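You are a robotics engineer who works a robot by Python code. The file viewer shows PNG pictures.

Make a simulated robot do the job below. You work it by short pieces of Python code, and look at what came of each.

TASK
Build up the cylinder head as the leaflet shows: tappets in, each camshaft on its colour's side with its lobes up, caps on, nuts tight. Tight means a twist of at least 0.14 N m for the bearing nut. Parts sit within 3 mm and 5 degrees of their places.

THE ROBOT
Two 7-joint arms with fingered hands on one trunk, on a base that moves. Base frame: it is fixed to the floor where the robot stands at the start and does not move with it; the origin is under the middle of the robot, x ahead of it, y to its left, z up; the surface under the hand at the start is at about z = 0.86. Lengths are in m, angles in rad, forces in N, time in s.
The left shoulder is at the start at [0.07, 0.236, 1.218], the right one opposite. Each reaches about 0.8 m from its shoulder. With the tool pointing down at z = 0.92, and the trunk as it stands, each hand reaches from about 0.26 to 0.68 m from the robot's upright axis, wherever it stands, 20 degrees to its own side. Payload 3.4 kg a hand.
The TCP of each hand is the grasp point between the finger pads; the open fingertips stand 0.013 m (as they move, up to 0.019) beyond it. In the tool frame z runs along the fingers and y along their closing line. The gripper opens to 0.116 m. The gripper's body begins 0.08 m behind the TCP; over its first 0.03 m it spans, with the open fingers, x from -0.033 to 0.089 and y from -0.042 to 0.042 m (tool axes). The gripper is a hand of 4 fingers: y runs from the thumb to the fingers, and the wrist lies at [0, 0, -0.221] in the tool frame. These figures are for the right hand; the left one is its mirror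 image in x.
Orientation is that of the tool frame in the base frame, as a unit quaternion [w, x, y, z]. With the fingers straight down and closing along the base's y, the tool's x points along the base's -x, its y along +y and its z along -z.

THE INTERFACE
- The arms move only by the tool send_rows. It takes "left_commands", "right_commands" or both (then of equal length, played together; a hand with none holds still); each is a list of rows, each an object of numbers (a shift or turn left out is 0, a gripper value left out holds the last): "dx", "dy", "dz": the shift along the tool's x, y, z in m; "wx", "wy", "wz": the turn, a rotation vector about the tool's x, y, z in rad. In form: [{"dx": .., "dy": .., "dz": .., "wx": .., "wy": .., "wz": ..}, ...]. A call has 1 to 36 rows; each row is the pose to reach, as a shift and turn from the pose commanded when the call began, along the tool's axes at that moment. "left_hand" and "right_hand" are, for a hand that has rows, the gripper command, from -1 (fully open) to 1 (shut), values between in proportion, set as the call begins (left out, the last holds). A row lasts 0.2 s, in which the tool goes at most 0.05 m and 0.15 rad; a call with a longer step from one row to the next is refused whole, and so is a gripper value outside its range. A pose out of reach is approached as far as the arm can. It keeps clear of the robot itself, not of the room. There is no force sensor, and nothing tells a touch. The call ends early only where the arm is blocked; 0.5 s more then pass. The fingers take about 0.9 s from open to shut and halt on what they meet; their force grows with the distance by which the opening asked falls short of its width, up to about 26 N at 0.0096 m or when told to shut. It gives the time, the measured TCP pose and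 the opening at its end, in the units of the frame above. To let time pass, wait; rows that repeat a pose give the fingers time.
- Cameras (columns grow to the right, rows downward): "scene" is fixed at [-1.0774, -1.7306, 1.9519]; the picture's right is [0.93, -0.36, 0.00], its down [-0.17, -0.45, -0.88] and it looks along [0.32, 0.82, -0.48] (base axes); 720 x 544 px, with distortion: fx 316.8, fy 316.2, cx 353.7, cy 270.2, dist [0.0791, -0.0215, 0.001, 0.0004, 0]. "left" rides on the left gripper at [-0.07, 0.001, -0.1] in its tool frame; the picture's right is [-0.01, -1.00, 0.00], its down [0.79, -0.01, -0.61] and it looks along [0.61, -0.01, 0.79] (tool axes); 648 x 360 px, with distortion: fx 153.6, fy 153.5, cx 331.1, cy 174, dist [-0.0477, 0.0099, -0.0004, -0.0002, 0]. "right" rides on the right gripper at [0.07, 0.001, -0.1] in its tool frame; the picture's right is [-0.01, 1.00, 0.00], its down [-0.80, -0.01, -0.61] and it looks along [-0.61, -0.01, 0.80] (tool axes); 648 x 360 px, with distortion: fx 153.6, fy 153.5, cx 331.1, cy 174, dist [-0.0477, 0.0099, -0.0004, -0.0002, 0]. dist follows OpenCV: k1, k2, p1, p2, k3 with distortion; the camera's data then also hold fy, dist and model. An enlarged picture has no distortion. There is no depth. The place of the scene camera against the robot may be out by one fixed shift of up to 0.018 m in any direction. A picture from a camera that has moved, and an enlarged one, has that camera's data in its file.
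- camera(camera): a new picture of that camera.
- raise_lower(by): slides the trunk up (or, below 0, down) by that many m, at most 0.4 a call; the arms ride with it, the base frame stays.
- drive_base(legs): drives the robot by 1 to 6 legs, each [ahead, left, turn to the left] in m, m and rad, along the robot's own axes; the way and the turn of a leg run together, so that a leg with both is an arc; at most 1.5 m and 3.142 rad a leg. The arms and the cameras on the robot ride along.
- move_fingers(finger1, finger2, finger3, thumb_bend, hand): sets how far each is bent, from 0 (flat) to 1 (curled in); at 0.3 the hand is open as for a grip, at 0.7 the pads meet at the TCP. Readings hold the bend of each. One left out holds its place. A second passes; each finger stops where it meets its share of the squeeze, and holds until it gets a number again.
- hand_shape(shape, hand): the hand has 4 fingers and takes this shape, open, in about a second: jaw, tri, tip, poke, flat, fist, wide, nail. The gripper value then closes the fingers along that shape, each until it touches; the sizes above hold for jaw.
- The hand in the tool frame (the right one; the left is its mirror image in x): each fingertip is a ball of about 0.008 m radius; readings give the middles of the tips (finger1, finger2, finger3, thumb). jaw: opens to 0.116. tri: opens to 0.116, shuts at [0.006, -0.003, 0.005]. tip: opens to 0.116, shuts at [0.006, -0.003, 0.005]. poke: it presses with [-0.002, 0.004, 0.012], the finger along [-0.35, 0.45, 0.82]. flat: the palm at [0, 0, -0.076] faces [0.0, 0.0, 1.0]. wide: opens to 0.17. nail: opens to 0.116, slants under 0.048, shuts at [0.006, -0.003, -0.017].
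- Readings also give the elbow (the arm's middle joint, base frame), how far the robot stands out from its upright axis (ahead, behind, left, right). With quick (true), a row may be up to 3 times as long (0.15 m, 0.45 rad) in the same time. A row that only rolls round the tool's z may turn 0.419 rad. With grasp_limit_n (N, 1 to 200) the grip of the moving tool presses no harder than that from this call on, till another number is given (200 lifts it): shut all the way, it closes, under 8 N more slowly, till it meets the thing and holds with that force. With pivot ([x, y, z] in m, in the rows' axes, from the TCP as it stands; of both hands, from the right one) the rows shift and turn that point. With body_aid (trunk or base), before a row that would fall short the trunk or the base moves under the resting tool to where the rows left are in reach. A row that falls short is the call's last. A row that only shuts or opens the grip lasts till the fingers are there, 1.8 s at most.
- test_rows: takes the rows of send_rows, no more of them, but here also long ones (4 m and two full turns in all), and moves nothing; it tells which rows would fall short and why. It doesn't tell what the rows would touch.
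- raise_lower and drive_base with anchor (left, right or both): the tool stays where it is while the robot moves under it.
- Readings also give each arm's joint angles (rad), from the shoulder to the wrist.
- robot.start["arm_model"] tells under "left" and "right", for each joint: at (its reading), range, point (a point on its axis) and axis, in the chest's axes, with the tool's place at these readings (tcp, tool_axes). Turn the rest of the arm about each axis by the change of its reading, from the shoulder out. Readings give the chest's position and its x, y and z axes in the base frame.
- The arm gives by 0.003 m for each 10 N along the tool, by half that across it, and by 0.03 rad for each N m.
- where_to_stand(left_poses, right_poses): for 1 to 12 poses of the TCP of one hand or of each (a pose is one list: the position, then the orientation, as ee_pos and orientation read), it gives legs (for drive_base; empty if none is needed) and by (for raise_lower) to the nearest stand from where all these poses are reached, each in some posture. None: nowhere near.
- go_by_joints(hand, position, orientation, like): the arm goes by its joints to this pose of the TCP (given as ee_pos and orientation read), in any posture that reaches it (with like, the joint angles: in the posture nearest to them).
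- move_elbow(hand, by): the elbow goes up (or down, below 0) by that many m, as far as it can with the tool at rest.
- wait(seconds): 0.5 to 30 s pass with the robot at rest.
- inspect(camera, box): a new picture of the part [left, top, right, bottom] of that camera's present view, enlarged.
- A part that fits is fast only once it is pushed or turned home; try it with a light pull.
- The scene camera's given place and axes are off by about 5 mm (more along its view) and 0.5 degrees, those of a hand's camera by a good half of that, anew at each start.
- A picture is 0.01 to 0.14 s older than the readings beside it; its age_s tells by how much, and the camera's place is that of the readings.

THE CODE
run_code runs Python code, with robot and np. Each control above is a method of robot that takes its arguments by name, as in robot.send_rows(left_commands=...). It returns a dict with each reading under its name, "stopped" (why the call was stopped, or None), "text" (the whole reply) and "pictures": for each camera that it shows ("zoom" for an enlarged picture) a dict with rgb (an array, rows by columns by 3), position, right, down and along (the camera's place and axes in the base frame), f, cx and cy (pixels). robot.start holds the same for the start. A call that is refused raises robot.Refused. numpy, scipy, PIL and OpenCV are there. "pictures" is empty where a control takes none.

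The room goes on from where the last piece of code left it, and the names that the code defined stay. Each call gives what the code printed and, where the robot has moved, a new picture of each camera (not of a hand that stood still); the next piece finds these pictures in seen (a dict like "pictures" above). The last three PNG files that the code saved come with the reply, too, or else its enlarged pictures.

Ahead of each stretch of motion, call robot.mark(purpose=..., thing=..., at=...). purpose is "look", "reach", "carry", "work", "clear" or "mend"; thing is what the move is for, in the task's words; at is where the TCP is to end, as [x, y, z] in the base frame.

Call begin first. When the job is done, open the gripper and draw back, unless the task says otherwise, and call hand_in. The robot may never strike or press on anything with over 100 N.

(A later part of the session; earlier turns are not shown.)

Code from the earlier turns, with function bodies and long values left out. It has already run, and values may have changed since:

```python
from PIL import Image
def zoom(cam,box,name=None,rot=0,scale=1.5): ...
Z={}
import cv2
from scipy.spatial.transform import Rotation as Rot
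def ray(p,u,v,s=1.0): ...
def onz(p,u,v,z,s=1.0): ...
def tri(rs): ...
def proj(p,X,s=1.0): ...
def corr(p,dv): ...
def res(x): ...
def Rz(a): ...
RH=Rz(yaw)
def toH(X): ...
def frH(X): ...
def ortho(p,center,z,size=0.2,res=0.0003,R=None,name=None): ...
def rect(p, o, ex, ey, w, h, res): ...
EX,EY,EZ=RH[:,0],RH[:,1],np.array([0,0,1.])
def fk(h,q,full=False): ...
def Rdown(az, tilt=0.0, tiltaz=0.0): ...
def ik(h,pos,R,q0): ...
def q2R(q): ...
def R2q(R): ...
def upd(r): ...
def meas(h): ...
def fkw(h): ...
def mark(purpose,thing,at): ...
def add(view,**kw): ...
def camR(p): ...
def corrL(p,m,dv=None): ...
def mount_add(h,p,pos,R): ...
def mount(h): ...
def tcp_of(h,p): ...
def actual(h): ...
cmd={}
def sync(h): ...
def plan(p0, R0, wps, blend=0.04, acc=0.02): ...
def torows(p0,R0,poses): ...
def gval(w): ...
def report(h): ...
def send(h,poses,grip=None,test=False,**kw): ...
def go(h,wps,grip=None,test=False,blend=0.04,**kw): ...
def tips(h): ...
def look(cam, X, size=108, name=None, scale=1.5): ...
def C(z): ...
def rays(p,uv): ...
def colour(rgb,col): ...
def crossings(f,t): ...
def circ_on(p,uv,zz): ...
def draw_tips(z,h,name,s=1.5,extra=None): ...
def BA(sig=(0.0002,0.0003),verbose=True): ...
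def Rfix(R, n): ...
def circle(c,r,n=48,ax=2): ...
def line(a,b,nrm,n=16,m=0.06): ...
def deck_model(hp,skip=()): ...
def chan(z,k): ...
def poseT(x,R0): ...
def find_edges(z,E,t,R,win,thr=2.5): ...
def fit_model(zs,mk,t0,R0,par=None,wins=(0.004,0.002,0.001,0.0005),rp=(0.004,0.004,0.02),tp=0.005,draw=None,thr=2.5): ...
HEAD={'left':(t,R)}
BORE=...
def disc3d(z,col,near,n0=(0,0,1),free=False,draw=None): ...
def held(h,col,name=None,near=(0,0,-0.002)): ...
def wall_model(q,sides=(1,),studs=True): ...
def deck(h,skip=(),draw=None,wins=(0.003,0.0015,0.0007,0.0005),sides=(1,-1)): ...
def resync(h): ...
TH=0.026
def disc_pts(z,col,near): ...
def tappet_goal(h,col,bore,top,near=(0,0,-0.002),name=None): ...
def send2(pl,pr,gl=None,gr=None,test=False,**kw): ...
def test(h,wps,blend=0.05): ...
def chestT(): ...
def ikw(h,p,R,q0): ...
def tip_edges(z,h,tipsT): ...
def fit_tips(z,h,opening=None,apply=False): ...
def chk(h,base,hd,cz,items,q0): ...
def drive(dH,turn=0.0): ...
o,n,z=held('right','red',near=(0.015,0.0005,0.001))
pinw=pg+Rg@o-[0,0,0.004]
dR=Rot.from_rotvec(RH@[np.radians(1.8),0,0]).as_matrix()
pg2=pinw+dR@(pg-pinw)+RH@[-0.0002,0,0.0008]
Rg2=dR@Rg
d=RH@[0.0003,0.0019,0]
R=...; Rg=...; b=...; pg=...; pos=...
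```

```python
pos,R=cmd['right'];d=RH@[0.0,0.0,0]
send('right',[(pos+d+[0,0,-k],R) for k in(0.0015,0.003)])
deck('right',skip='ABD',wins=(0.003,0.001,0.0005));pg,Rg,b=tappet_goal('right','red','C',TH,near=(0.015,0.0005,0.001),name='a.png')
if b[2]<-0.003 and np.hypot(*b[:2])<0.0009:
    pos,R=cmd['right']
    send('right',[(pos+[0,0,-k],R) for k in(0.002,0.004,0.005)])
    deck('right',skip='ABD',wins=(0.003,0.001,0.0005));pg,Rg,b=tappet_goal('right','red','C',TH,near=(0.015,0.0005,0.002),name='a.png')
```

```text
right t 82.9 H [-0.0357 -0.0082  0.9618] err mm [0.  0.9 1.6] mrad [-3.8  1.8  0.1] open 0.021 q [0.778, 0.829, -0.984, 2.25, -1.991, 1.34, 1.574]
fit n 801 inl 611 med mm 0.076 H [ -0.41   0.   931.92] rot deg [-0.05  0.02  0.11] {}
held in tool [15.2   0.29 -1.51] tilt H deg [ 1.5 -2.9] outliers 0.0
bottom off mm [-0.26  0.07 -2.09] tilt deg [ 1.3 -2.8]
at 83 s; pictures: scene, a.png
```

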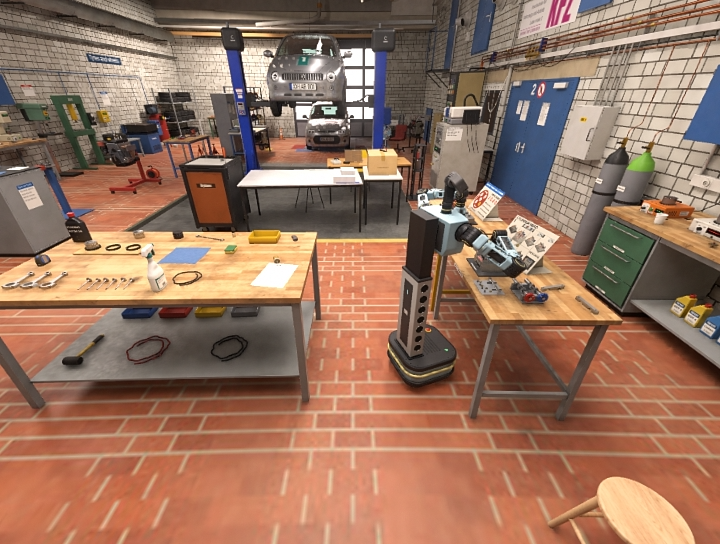

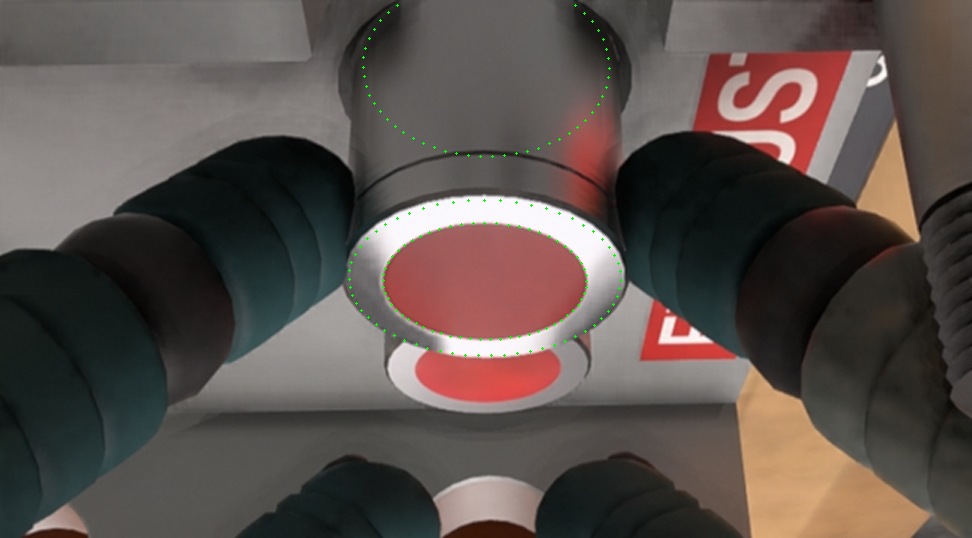

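```python
pos,R=cmd['right'];d=RH@[0.0004,-0.0004,0];mark('mend','red tappet',pos+d+[0,0,0.002])
send('right',[(pos+d*0.5+[0,0,0.0015],R),(pos+d+[0,0,0.0022],R)])
deck('right',skip='ABD',wins=(0.003,0.001,0.0005));pg,Rg,b=tappet_goal('right','red','C',TH,near=(0.015,0.0005,0.0),name='a.png')
print((actual('right')[0]-HEAD['right'][0])@RH*1000)
```

```text
right t 83.9 H [-0.0346 -0.0077  0.9615] err mm [ 0.7  1.8 -0.9] mrad [-3.7  1.4 -0.7] open 0.021 q [0.782, 0.827, -0.981, 2.25, -1.988, 1.342, 1.574]
fit n 804 inl 623 med mm 0.065 H [  0.08  -0.51 930.32] rot deg [-0.12 -0.07 -0.05] {}
held in tool [15.03  0.53 -0.95] tilt H deg [2.  0.5] outliers 0.0
bottom off mm [-0.14 -0.08 -1.18] tilt deg [1.9 0.5]
[-34.6806  -7.1726  31.2232]
at 84 s; pictures: scene, a.png
```

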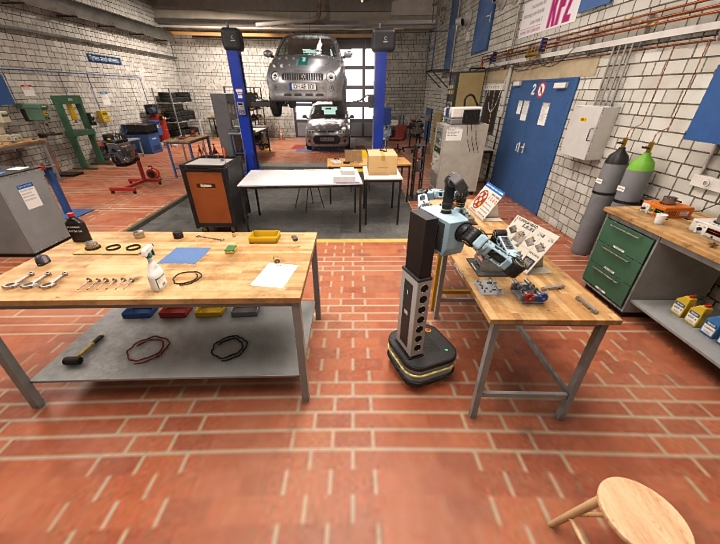

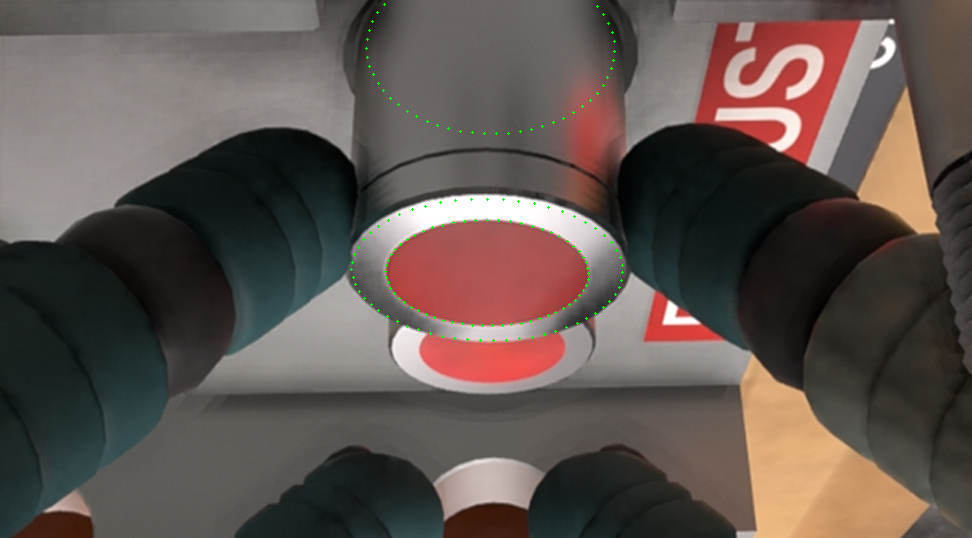

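```python
t,Rh=HEAD['right'];X=t+Rh@(BORE['C']+[0,-0.006,0.0]);z=look('right',X,70)
o,n,_=held('right','red',near=(0.015,0.0005,0.0));pos,R=actual('right');c=pos+R@o
def overlay(z,name,sets,s=1.5):
    im=cv2.resize(z['rgb'],None,fx=s,fy=s,interpolation=cv2.INTER_CUBIC)
    for X,col in sets:
        for u,v in proj(C(z),X,s):
            if abs(u)<5000 and abs(v)<5000: cv2.circle(im,(int(round(u)),int(round(v))),1,col,-1)
    Image.fromarray(im).save(name)
overlay(z,'a.png',[(circle(BORE['C'],0.01482,60)[0]@Rh.T+t,(255,255,0)),(circle(c-n*TH,0.013,60)[0],(0,255,0))])
X=t+Rh@(BORE['A']+[0,0,0.0105]);z=look('right',X,108)
X=t+Rh@(BORE['D']+[0,0,0.0105]);z=look('right',X,108);cc,tl,bad=disc3d(z,'blue',X,free=True);print(Rh.T@(cc-t)*1000,np.degrees(np.r_[tl,0]@Rh),bad)
z=look('left',t+Rh@BORE['C'],50,'b.png')
```

```text
held in tool [15.02  0.53 -0.94] tilt H deg [2.  0.5] outliers 0.0
[ 35.3559 -21.6924  10.3234] [0.1585 0.1426 0.0003] 0.0
at 84 s; pictures: a.png, b.png
```

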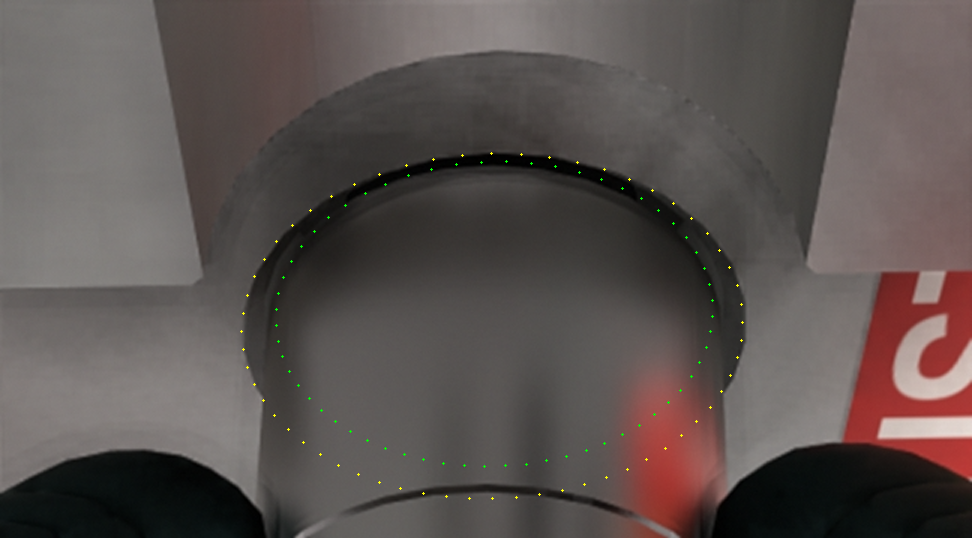

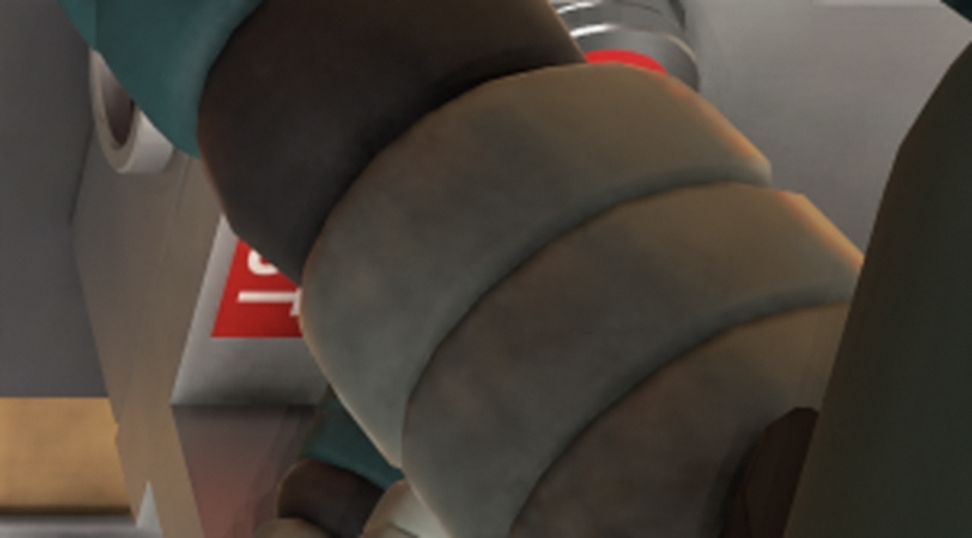

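```python
pos,R=cmd['right'];d=RH@[0.0001,-0.0006,0]
send('right',[(pos+d+[0,0,k],R) for k in(0.0012,0.0012,-0.0015,-0.004)])
deck('right',skip='ABD',wins=(0.003,0.001,0.0005));pg,Rg,b=tappet_goal('right','red','C',TH,near=(0.015,0.0005,0.0),name='a.png')
print((actual('right')[0]-HEAD['right'][0])@RH*1000)
if b[2]<-0.003:
    pos,R=cmd['right'];mark('carry','red tappet',pos+[0,0,-0.005])
    send('right',[(pos+[0,0,-k],R) for k in(0.002,0.004,0.005)])
    deck('right',skip='ABD',wins=(0.003,0.001,0.0005));pg,Rg,b=tappet_goal('right','red','C',TH,near=(0.015,0.0005,0.0),name='a.png')
```

```text
right t 85.4 H [-0.0365 -0.0109  0.9591] err mm [-1.2 -0.8  0.7] mrad [-4.5  2.1  0.3] open 0.0209 q [0.773, 0.836, -0.983, 2.251, -1.993, 1.333, 1.569]
fit n 789 inl 591 med mm 0.069 H [ -1.62  -1.02 931.22] rot deg [0.1  0.1  0.06] {}
held in tool [15.52  0.48 -1.79] tilt H deg [ 2.1 -8.2] outliers 0.0
bottom off mm [-0.26  0.37 -3.72] tilt deg [ 1.9 -8.1]
[-34.835   -9.8628  27.917 ]
right t 86.6 H [-0.0368 -0.0086  0.9527] err mm [-1.6  1.5 -0.7] mrad [-2.8  1.4  0.7] open 0.0205 q [0.761, 0.834, -0.991, 2.244, -2.007, 1.319, 1.564]
fit n 752 inl 547 med mm 0.069 H [ -2.14  -0.51 930.35] rot deg [0.03 0.01 0.04] {}
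held in tool [15.02  0.9   0.36] tilt H deg [0.7 1.7] outliers 0.0
bottom off mm [  0.06  -0.81 -11.25] tilt deg [0.5 1.8]
at 87 s; pictures: scene, right, a.png
```

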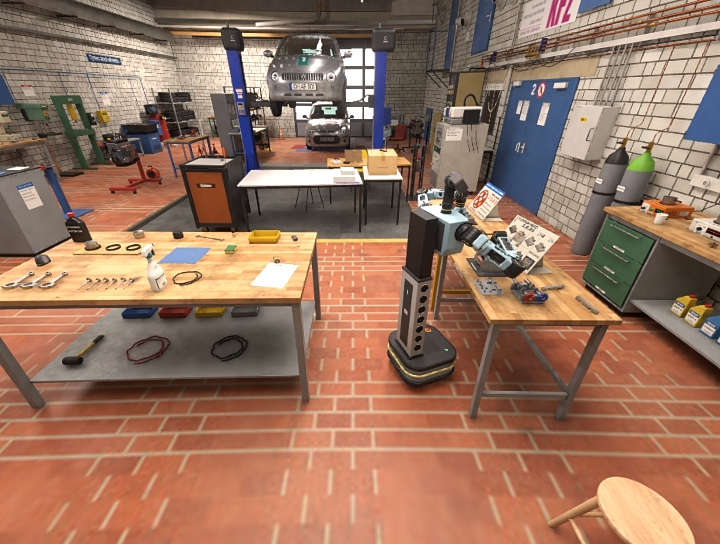

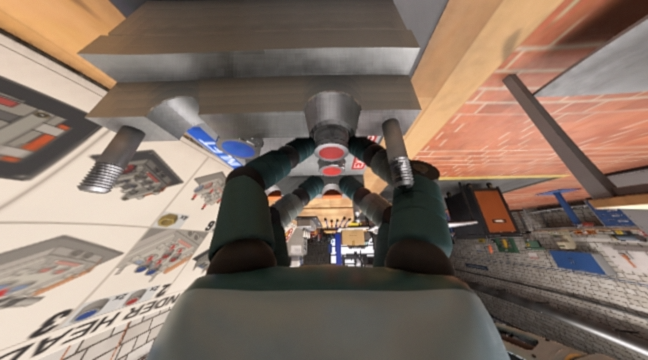

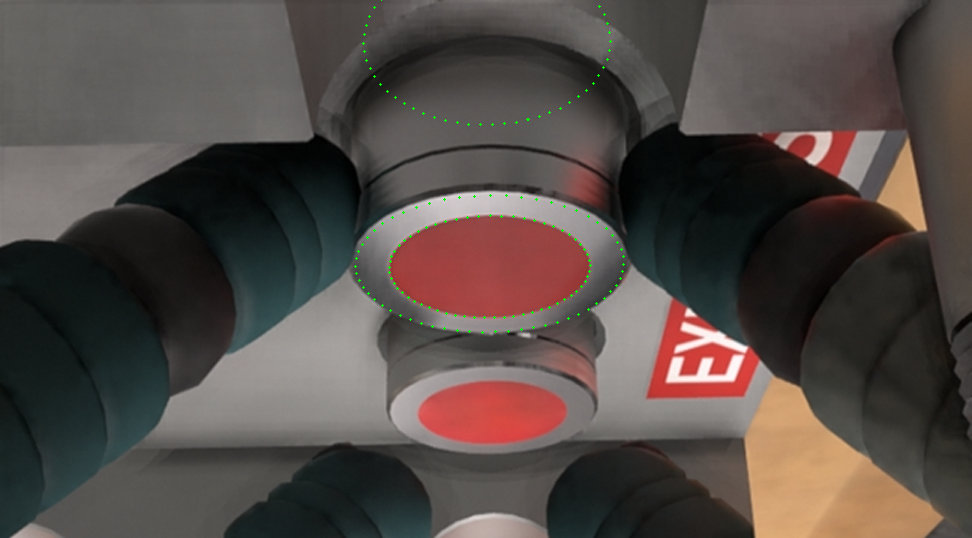

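```python
Z['r1_cam']['cam']='right'
im=ortho(C(Z['r1_cam']),frH([0.09,-0.35,0]),0.9125,0.24,0.00024)
Image.fromarray(im[250:750]).save('a.png')
for k in('r_cam2','l_cam2','s_cam2'): Z[k]['cam']={'r':'right','l':'left','s':'scene'}[k[0]]
for nm,o in {'redcorner':{'r_cam2':(765,190),'l_cam2':(125,296),'r1_cam':(733,299)}}.items():
    x,e=tri([ray(C(Z[c]),*uv,1.5) for c,uv in o.items()]);print(nm,toH(x),e)
a=rect(C(Z['s_cam2']),frH([0.09,-0.372,0.912]),EX,EZ,0.16,0.08,0.00016)
Image.fromarray(a).save('b.png')
```

```text
redcorner [ 0.0421 -0.2511  0.9134] [0.0017 0.0011 0.002 ]
at 87 s; pictures: a.png, b.png
```

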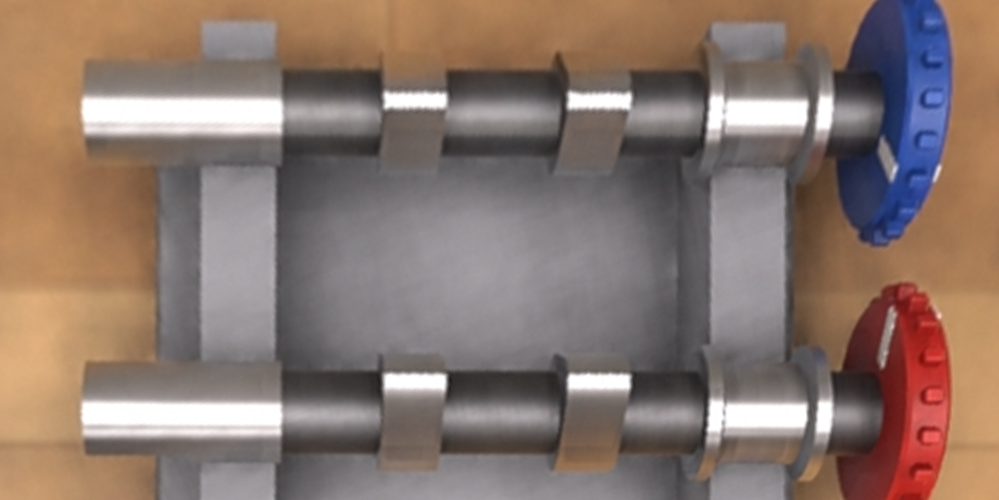

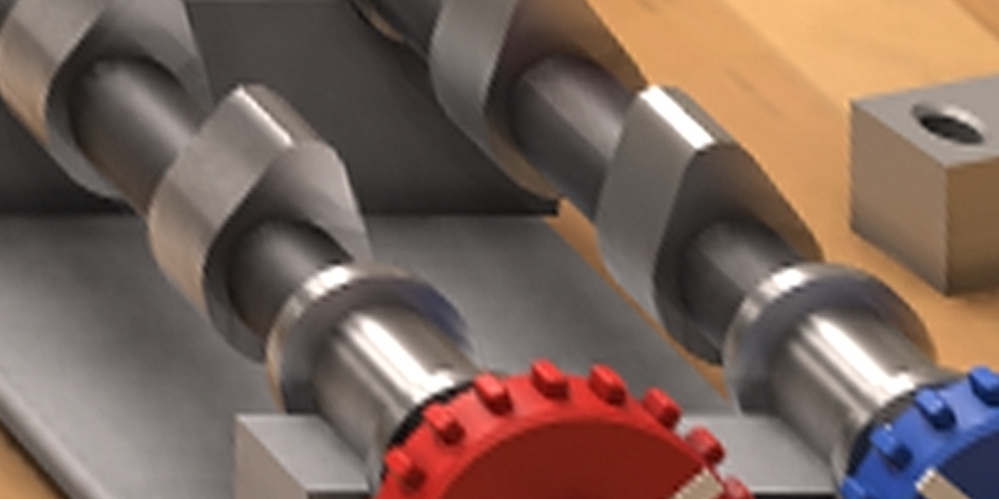

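```python
a=rect(C(Z['s_cam2']),frH([0.09,-0.378,0.912]),EX,EZ,0.14,0.07,0.00014)
for xx in(0.054,0.126):
    for rr in(0.010,0.014,0.022): cv2.circle(a,(int(500+(xx-0.09)/0.00014),int(250+0.0035/0.00014)),int(rr/0.00014),(0,255,0),1)
Image.fromarray(a).save('a.png')
pl_=robot.camera(camera='left')['pictures']['left'];pl_['cam']='left';pos,R=tcp_of('left',pl_)
zk=look('left',pos+R@[-0.02,0.04,-0.03],200)
g=rect(C(zk),pos+R@[-0.029,0.035,-0.03],R[:,1],-R[:,2],0.08,0.08,0.00016);g2=rect(C(zk),pos+R@[-0.019,0.035,-0.03],R[:,1],-R[:,2],0.08,0.08,0.00016)
Image.fromarray(np.hstack([g,g2])).save('b.png')
z=look('scene',actual('right')[0]+[0,0,0.04],40,'c.png',1.2)
```

```text
at 87 s; pictures: a.png, b.png, c.png
```

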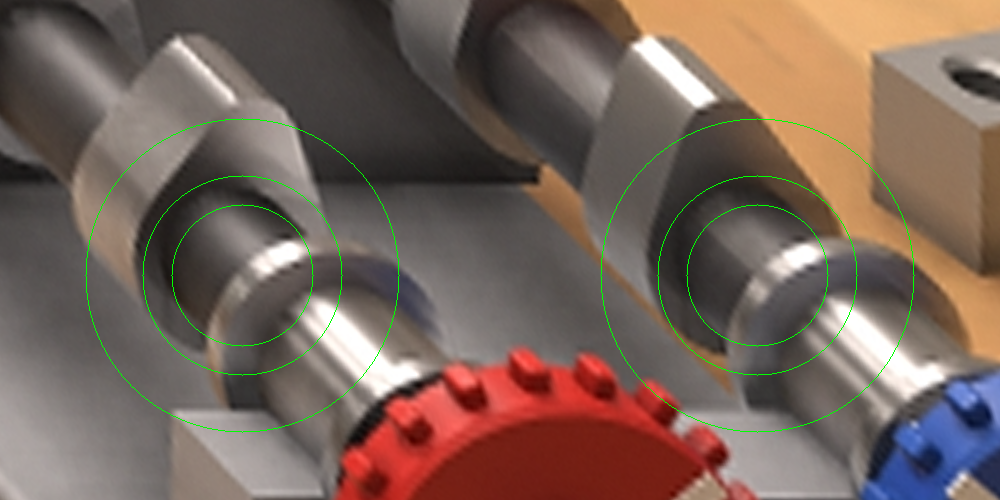

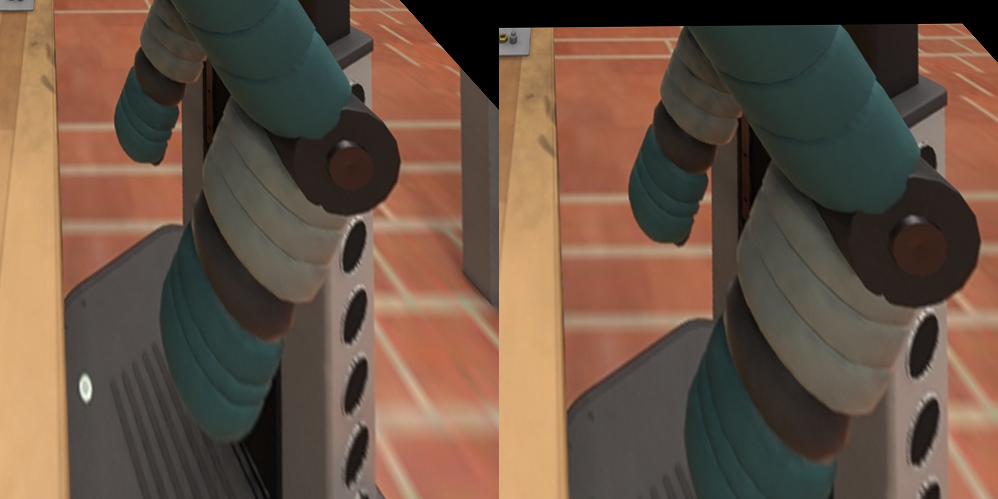

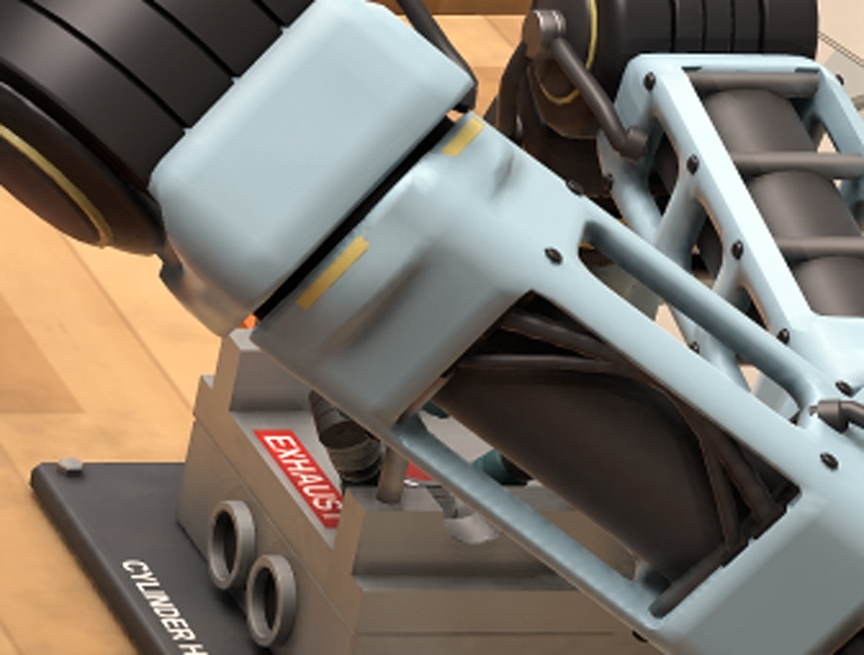

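```python
HN=frH([0.0,0.0005,0.931])
p,R=resync('right')
Rb=Rdown(-90,19,180);axB=frH([0.126,-0.3495-0.0195,0.9085]);gB=axB-Rb@[0,0,0.003];pre=gB-Rb@[0,0,0.045]
wp=[(p+[0,0,0.003],None,0.0015),(p+[0,0,0.075],None,0.035),(frH([0.07,-0.28,1.03]),Rb),(pre,None,0.035)]
if test('right',wp+[(gB,None)],0.04):
    mark('reach','blue camshaft',gB)
    go('right',wp,grip=gval(0.033))
    zc=look('right',axB+RH@[-0.03,0,0],330,'a.png');zc2=look('right',axB+RH@[0,-0.035,0],170,'b.png')
    z=look('scene',frH([0.0,0.0,0.94]),40,'c.png',1.0)
```

```text
17 every row is in reach
right t 91.1 H [ 0.1101 -0.3703  0.9518] err mm [-0.3 -1.3 -2. ] mrad [0.1 5.7 5.4] open 0.0324 q [0.712, 1.815, -1.009, 2.169, -1.845, 1.012, 0.894]
at 91 s; pictures: scene, right, a.png, b.png, c.png
```

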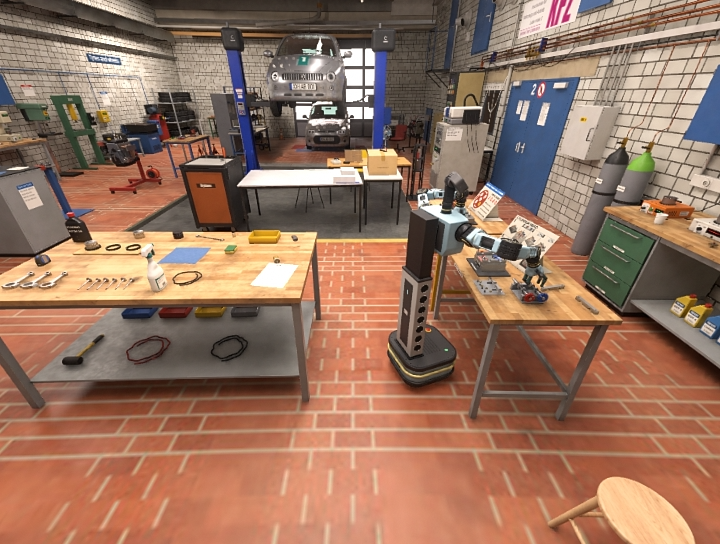

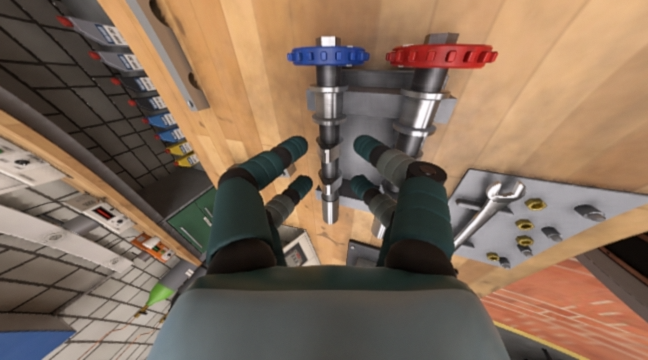

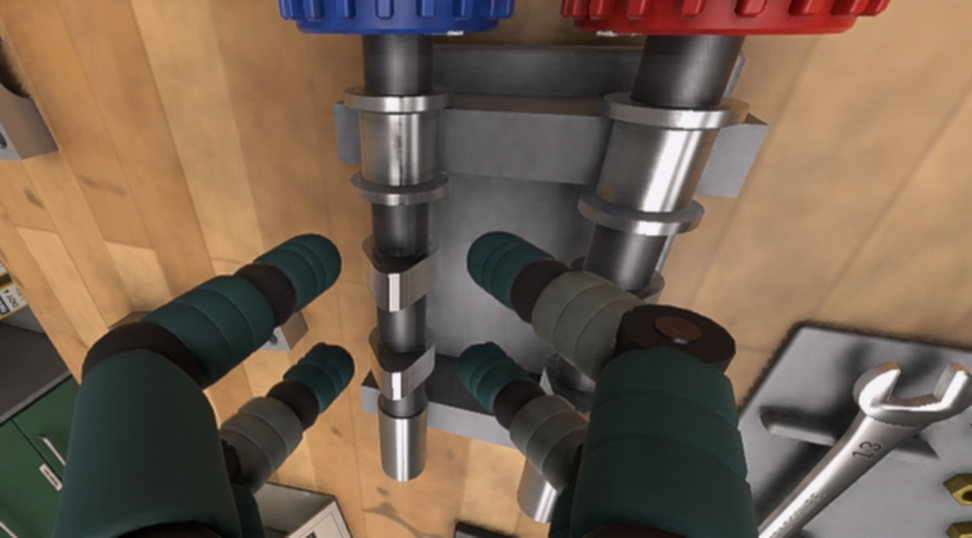

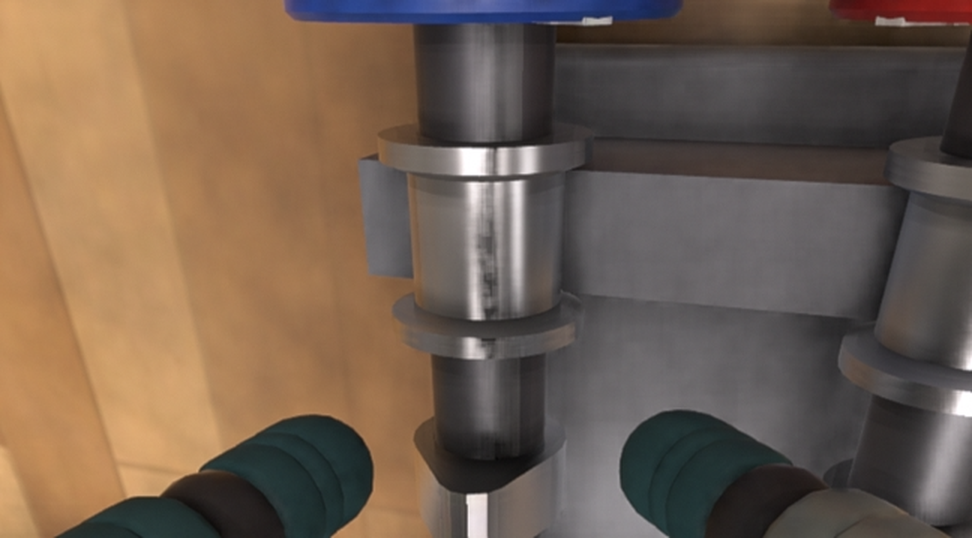

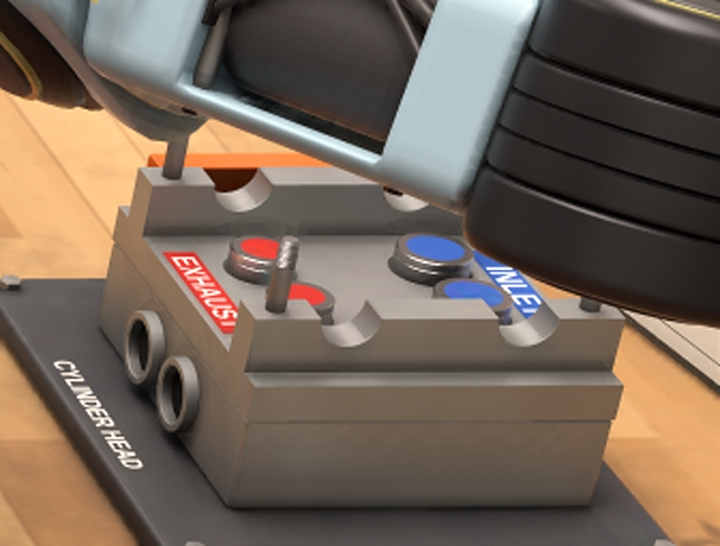

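```python
SP=dict(rc=0.010,rj=0.012,rk=0.0165,k0=0.0478,k1=0.0512,k2=0.0728,k3=0.0762,lw=0.007,rb=0.014,sp=0.0915,rsp=0.026,je=0.052,te=0.099)
def arc(y,r,a0,half,nrm,n=14,x0=0):
    th=a0+np.linspace(-half,half,n);a=np.stack([np.cos(th),0*th,np.sin(th)],1)
    return np.array([x0,y,0])+r*a,a
def shaft_model(q,cam,x0=0.0,full=True):
    v=np.array([cam[0]-x0,cam[2]]);Dd=np.linalg.norm(v);a0=np.arctan2(v[1],v[0]);E=[]
    segs=[(q['rc'],-0.090,-0.080),(q['rj'],-0.069,-0.054),(q['rc'],-0.040,-0.030)]+([(q['rc'],0.002,0.012),(q['rj'],0.056,0.074)] if full else [])
    for r,ya,yb in segs:
        for s in(-1,1):
            th=a0+s*np.arccos(r/Dd);n=np.array([np.cos(th),0,np.sin(th)]);E.append((*line([x0,ya,0]+r*n,[x0,yb,0]+r*n,n,8),'abs'))
    for k in('k0','k1','k2','k3'): E.append((*arc(-q[k],q['rk'],a0,1.25,1,x0=x0),'abs'))
    E.append((*arc(-q['sp'],q['rsp'],a0,1.2,1,x0=x0),'abs'))
    if full:
        E.append((*arc(q['je'],q['rj'],a0,1.1,1,x0=x0),'abs'));E.append((*arc(q['te'],q['rj'],a0,0.7,1,x0=x0),'abs'))
    return E
t0=frH([0.126,-0.3495,0.9085]);cam=(C(zc)['position']-t0)@RH
zc3=look('right',axB+RH@[-0.065,-0.04,0],170);zc4=look('right',axB+RH@[0,0.05,0],120)
mk=lambda q:shaft_model({**SP,**q},cam)+shaft_model({**SP,**q},cam,-0.072,False)
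t,R,_=fit_model([zc,zc2,zc3,zc4],mk,t0,RH,wins=(0.003,0.002,0.001),rp=(0.005,0.005,0.01),draw='a.png')
t,R,sp=fit_model([zc2,zc,zc3,zc4],mk,t,RH,{k:SP[k] for k in('rk','k0','k3','sp','rsp','je','te','rc','rj')},wins=(0.001,0.0007,0.0005),rp=(0.005,0.005,0.01),draw='b.png')
```

```text
fit n 622 inl 396 med mm 0.138 H [ 124.81 -349.88  911.47] rot deg [-0.34 -0.28 -0.13] {}
fit n 646 inl 522 med mm 0.085 H [ 124.71 -349.72  911.92] rot deg [0.05 0.36 0.04] {'rk': np.float64(16.14), 'k0': np.float64(47.8), 'k3': np.float64(76.1), 'sp': np.float64(90.71), 'rsp': np.float64(25.15), 'je': np.float64(51.27), 'te': np.float64(97.22), 'rc': np.float64(9.75), 'rj': np.float64(11.9)}
at 91 s; pictures: a.png, b.png
```

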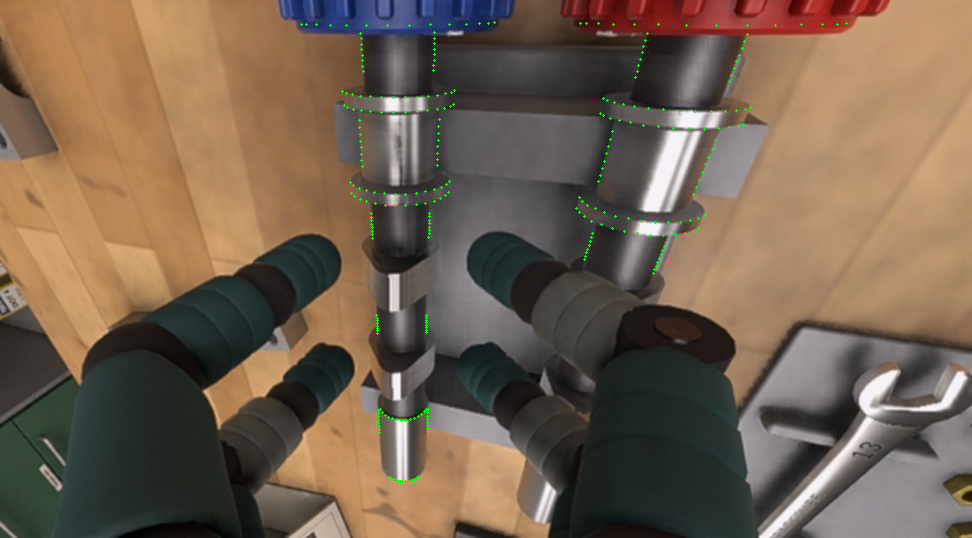

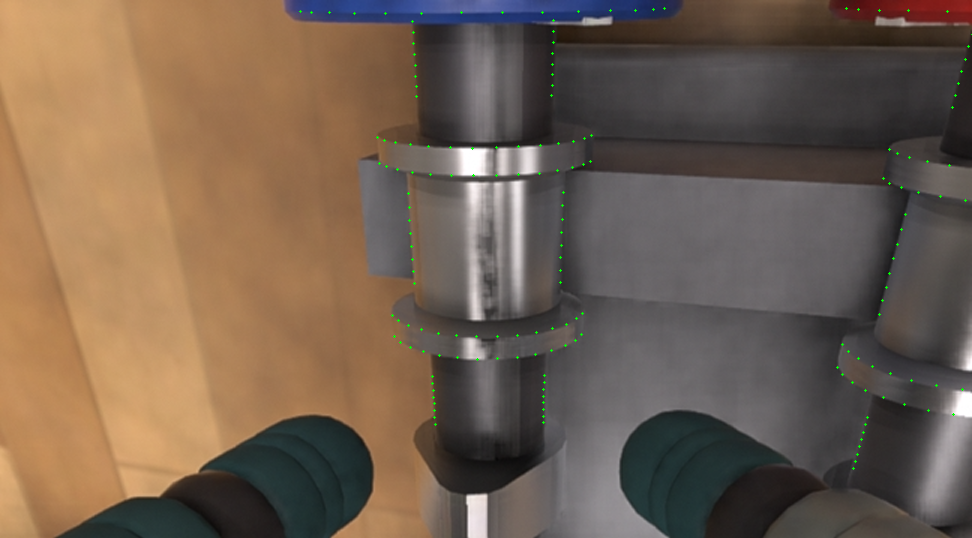

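```python
SP.update(sp);SP.update(sp=0.0897)
sync('right');tB=t-RH@[-0.0003,-0.0003,0.0008];gB=tB+RH@[0,-0.0193,0]-Rb@[0,0,0.003]
go('right',[(gB-Rb@[0,0,0.025],Rb,0.015),(gB,None,0.01)],blend=0.005)
def shaft_fit(t0,R0,two=False,draw=None,wins=(0.003,0.0015,0.0007,0.0005),h='right',rp=(0.01,0.001,0.01)):
    zs=[look(h,t0+R0@[0,-0.03,0],300),look(h,t0+R0@[0,-0.065,0.01],190),look(h,t0+R0@[0,0.03,0.005],120)]
    cam=(C(zs[0])['position']-t0)@R0
    t,R,_=fit_model(zs,lambda q:shaft_model(SP,cam)+(shaft_model(SP,cam,two,False) if two else []),t0,R0,wins=wins,rp=rp,draw=draw)
    pos,Rt=tcp_of(h,zs[0]);print('shaft mid in tool',np.round(Rt.T@(t-pos)*1000,2),'axis',np.round(Rt.T@R[:,1],4));return t,R,zs
t,R,zs0=shaft_fit(tB,RH,-0.072,'a.png')
z=look('scene',tB+RH@[-0.03,-0.04,0.02],42,'b.png',1.2)
```

```text
right t 92.6 H [ 0.1233 -0.3687  0.9137] err mm [-0.7 -0.  -0.2] mrad [ 1.1 -3.2 -3.9] open 0.0324 q [0.661, 1.712, -1.042, 2.086, -1.951, 0.969, 0.935]
fit n 361 inl 297 med mm 0.085 H [ 123.79 -350.51  910.66] rot deg [ 0.03  0.03 -0.07] {}
shaft mid in tool [-18.22   0.64   3.07] axis [-1.      0.0026 -0.0003]
at 93 s; pictures: scene, right, a.png, b.png
```

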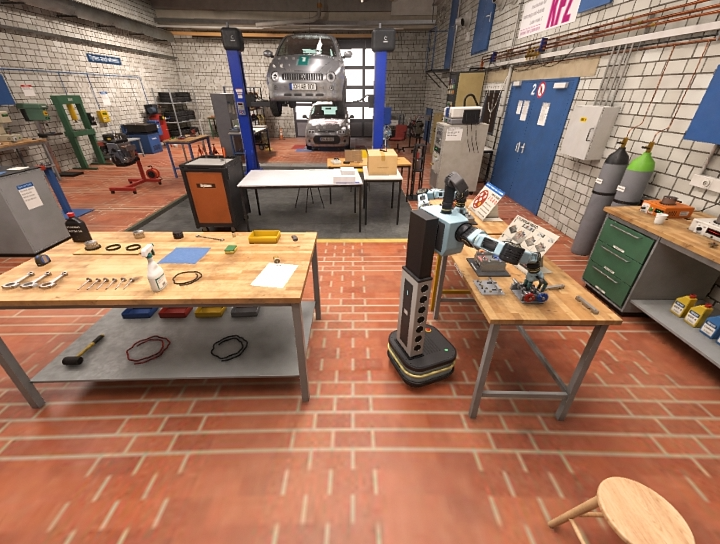

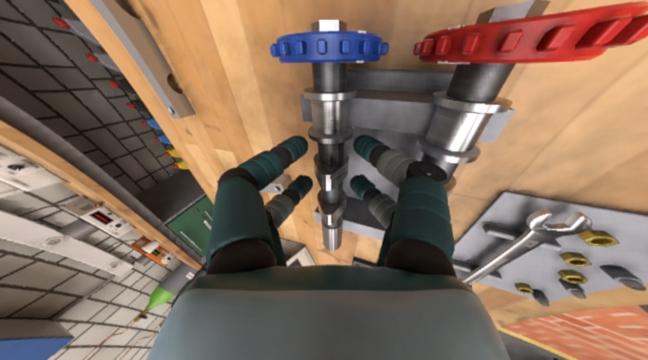

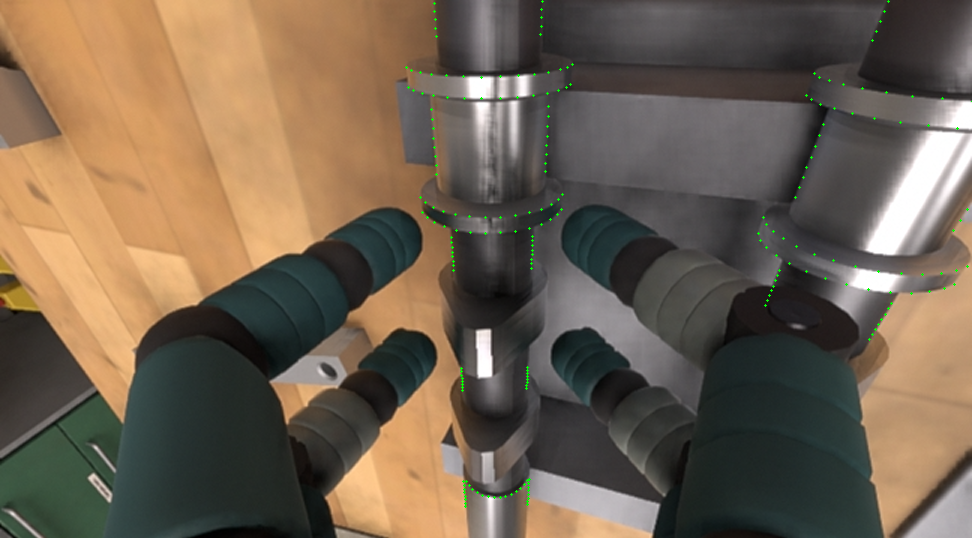

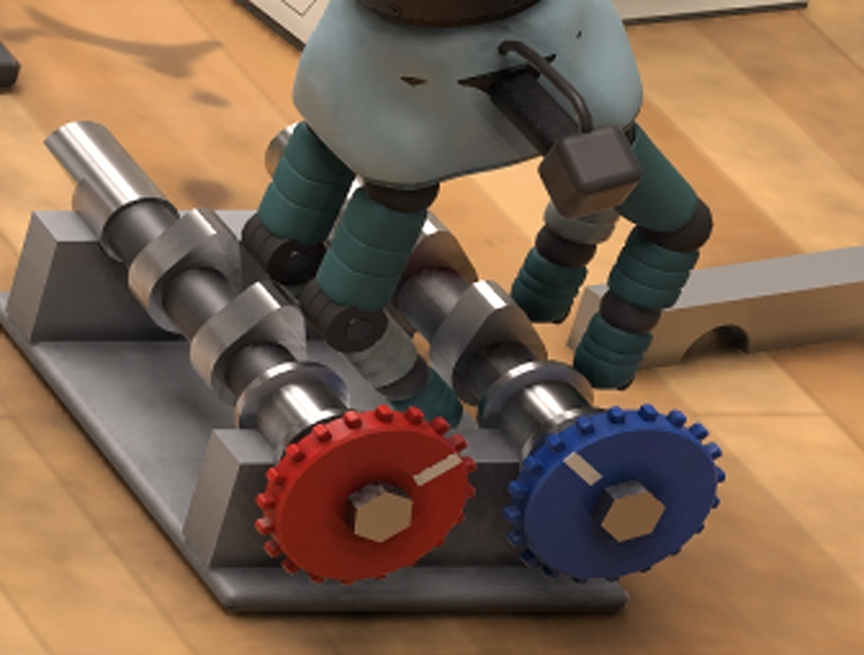

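```python
def unwrap(t,R,h='right',r=0.0285,span=70):
    # picture of the sprocket's rim by angle; angle 0 = toward the wrist, positive toward +x of R
    z=look(h,t+R@[0,-0.094,0.015],260);pos,Rt=tcp_of(h,z);w=R.T@(-Rt[:,2]);a0=np.arctan2(w[0],w[2])
    ph=a0+np.radians(np.arange(-span,span,0.15));ys=np.linspace(-0.103,-0.085,110)
    pp,yy=np.meshgrid(ph,ys);X=np.stack([r*np.sin(pp),yy,r*np.cos(pp)],-1).reshape(-1,3)@R.T+t
    uv=proj(C(z),X).astype(np.float32).reshape(*pp.shape,2)
    return cv2.remap(z['rgb'],uv[...,0],uv[...,1],cv2.INTER_CUBIC),np.degrees(a0)
u0,lean0=unwrap(t,R);print('lean',lean0)
pos,Rt=actual('right');rel=(Rt.T@(t-pos),Rt.T@R)
send('right',[cmd['right']],grip=gval(0.011));tips('right')
pos,Rt=actual('right');t,R,_=shaft_fit(pos+Rt@rel[0],Rt@rel[1]);u1,l1=unwrap(t,R)
p,Rc=cmd['right'];mark('carry','blue camshaft',HN+RH@[0.036,-0.019,0.027])
go('right',[(p+[0,0,0.03],None,0.012)]);tips('right')
pos,Rt=actual('right');t,R,_=shaft_fit(pos+Rt@rel[0],Rt@rel[1],draw='a.png',rp=(0.03,0.001,0.02));u2,l2=unwrap(t,R)
Image.fromarray(np.vstack([u0,u1,u2])).save('b.png')
z=look('scene',tB+RH@[-0.02,-0.04,0.04],42,'c.png',1.2)
```

```text
lean -19.212570616080548
right t 94.2 H [ 0.1255 -0.3672  0.9141] err mm [1.5 1.5 0.2] mrad [ 2.6 -2.6 -2.5] open 0.0158 q [0.66, 1.71, -1.044, 2.084, -1.951, 0.967, 0.934]
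[[ 18.8  16.    4.3]
 [-18.8  16.3   3.6]
 [-19.8 -14.1   3.6]
 [ 18.7 -14.1   4.2]] [0.65, 0.65, 0.66, 0.65] 0.0158
fit n 233 inl 190 med mm 0.069 H [ 125.17 -349.24  912.44] rot deg [-0.09 -0.03 -0.12] {}
shaft mid in tool [-18.     0.95   1.5 ] axis [-1.      0.0011  0.0019]
right t 95.5 H [ 0.1254 -0.3688  0.9438] err mm [ 1.4 -0.  -0.2] mrad [ 3.2 -1.4 -5.5] open 0.0153 q [0.696, 1.758, -0.993, 2.119, -1.871, 1.023, 0.899]
[[ 18.8  16.    4.3]
 [-19.5  15.8   5.5]
 [-19.8 -14.1   3.6]
 [ 18.7 -14.1   4.2]] [0.64, 0.64, 0.66, 0.65] 0.0153
fit n 231 inl 189 med mm 0.062 H [ 124.8  -350.81  941.56] rot deg [ 0.35  0.13 -0.48] {}
shaft mid in tool [-17.94   1.44   1.89] axis [-1.     -0.0074 -0.0033]
at 96 s; pictures: scene, right, a.png, b.png, c.png
```

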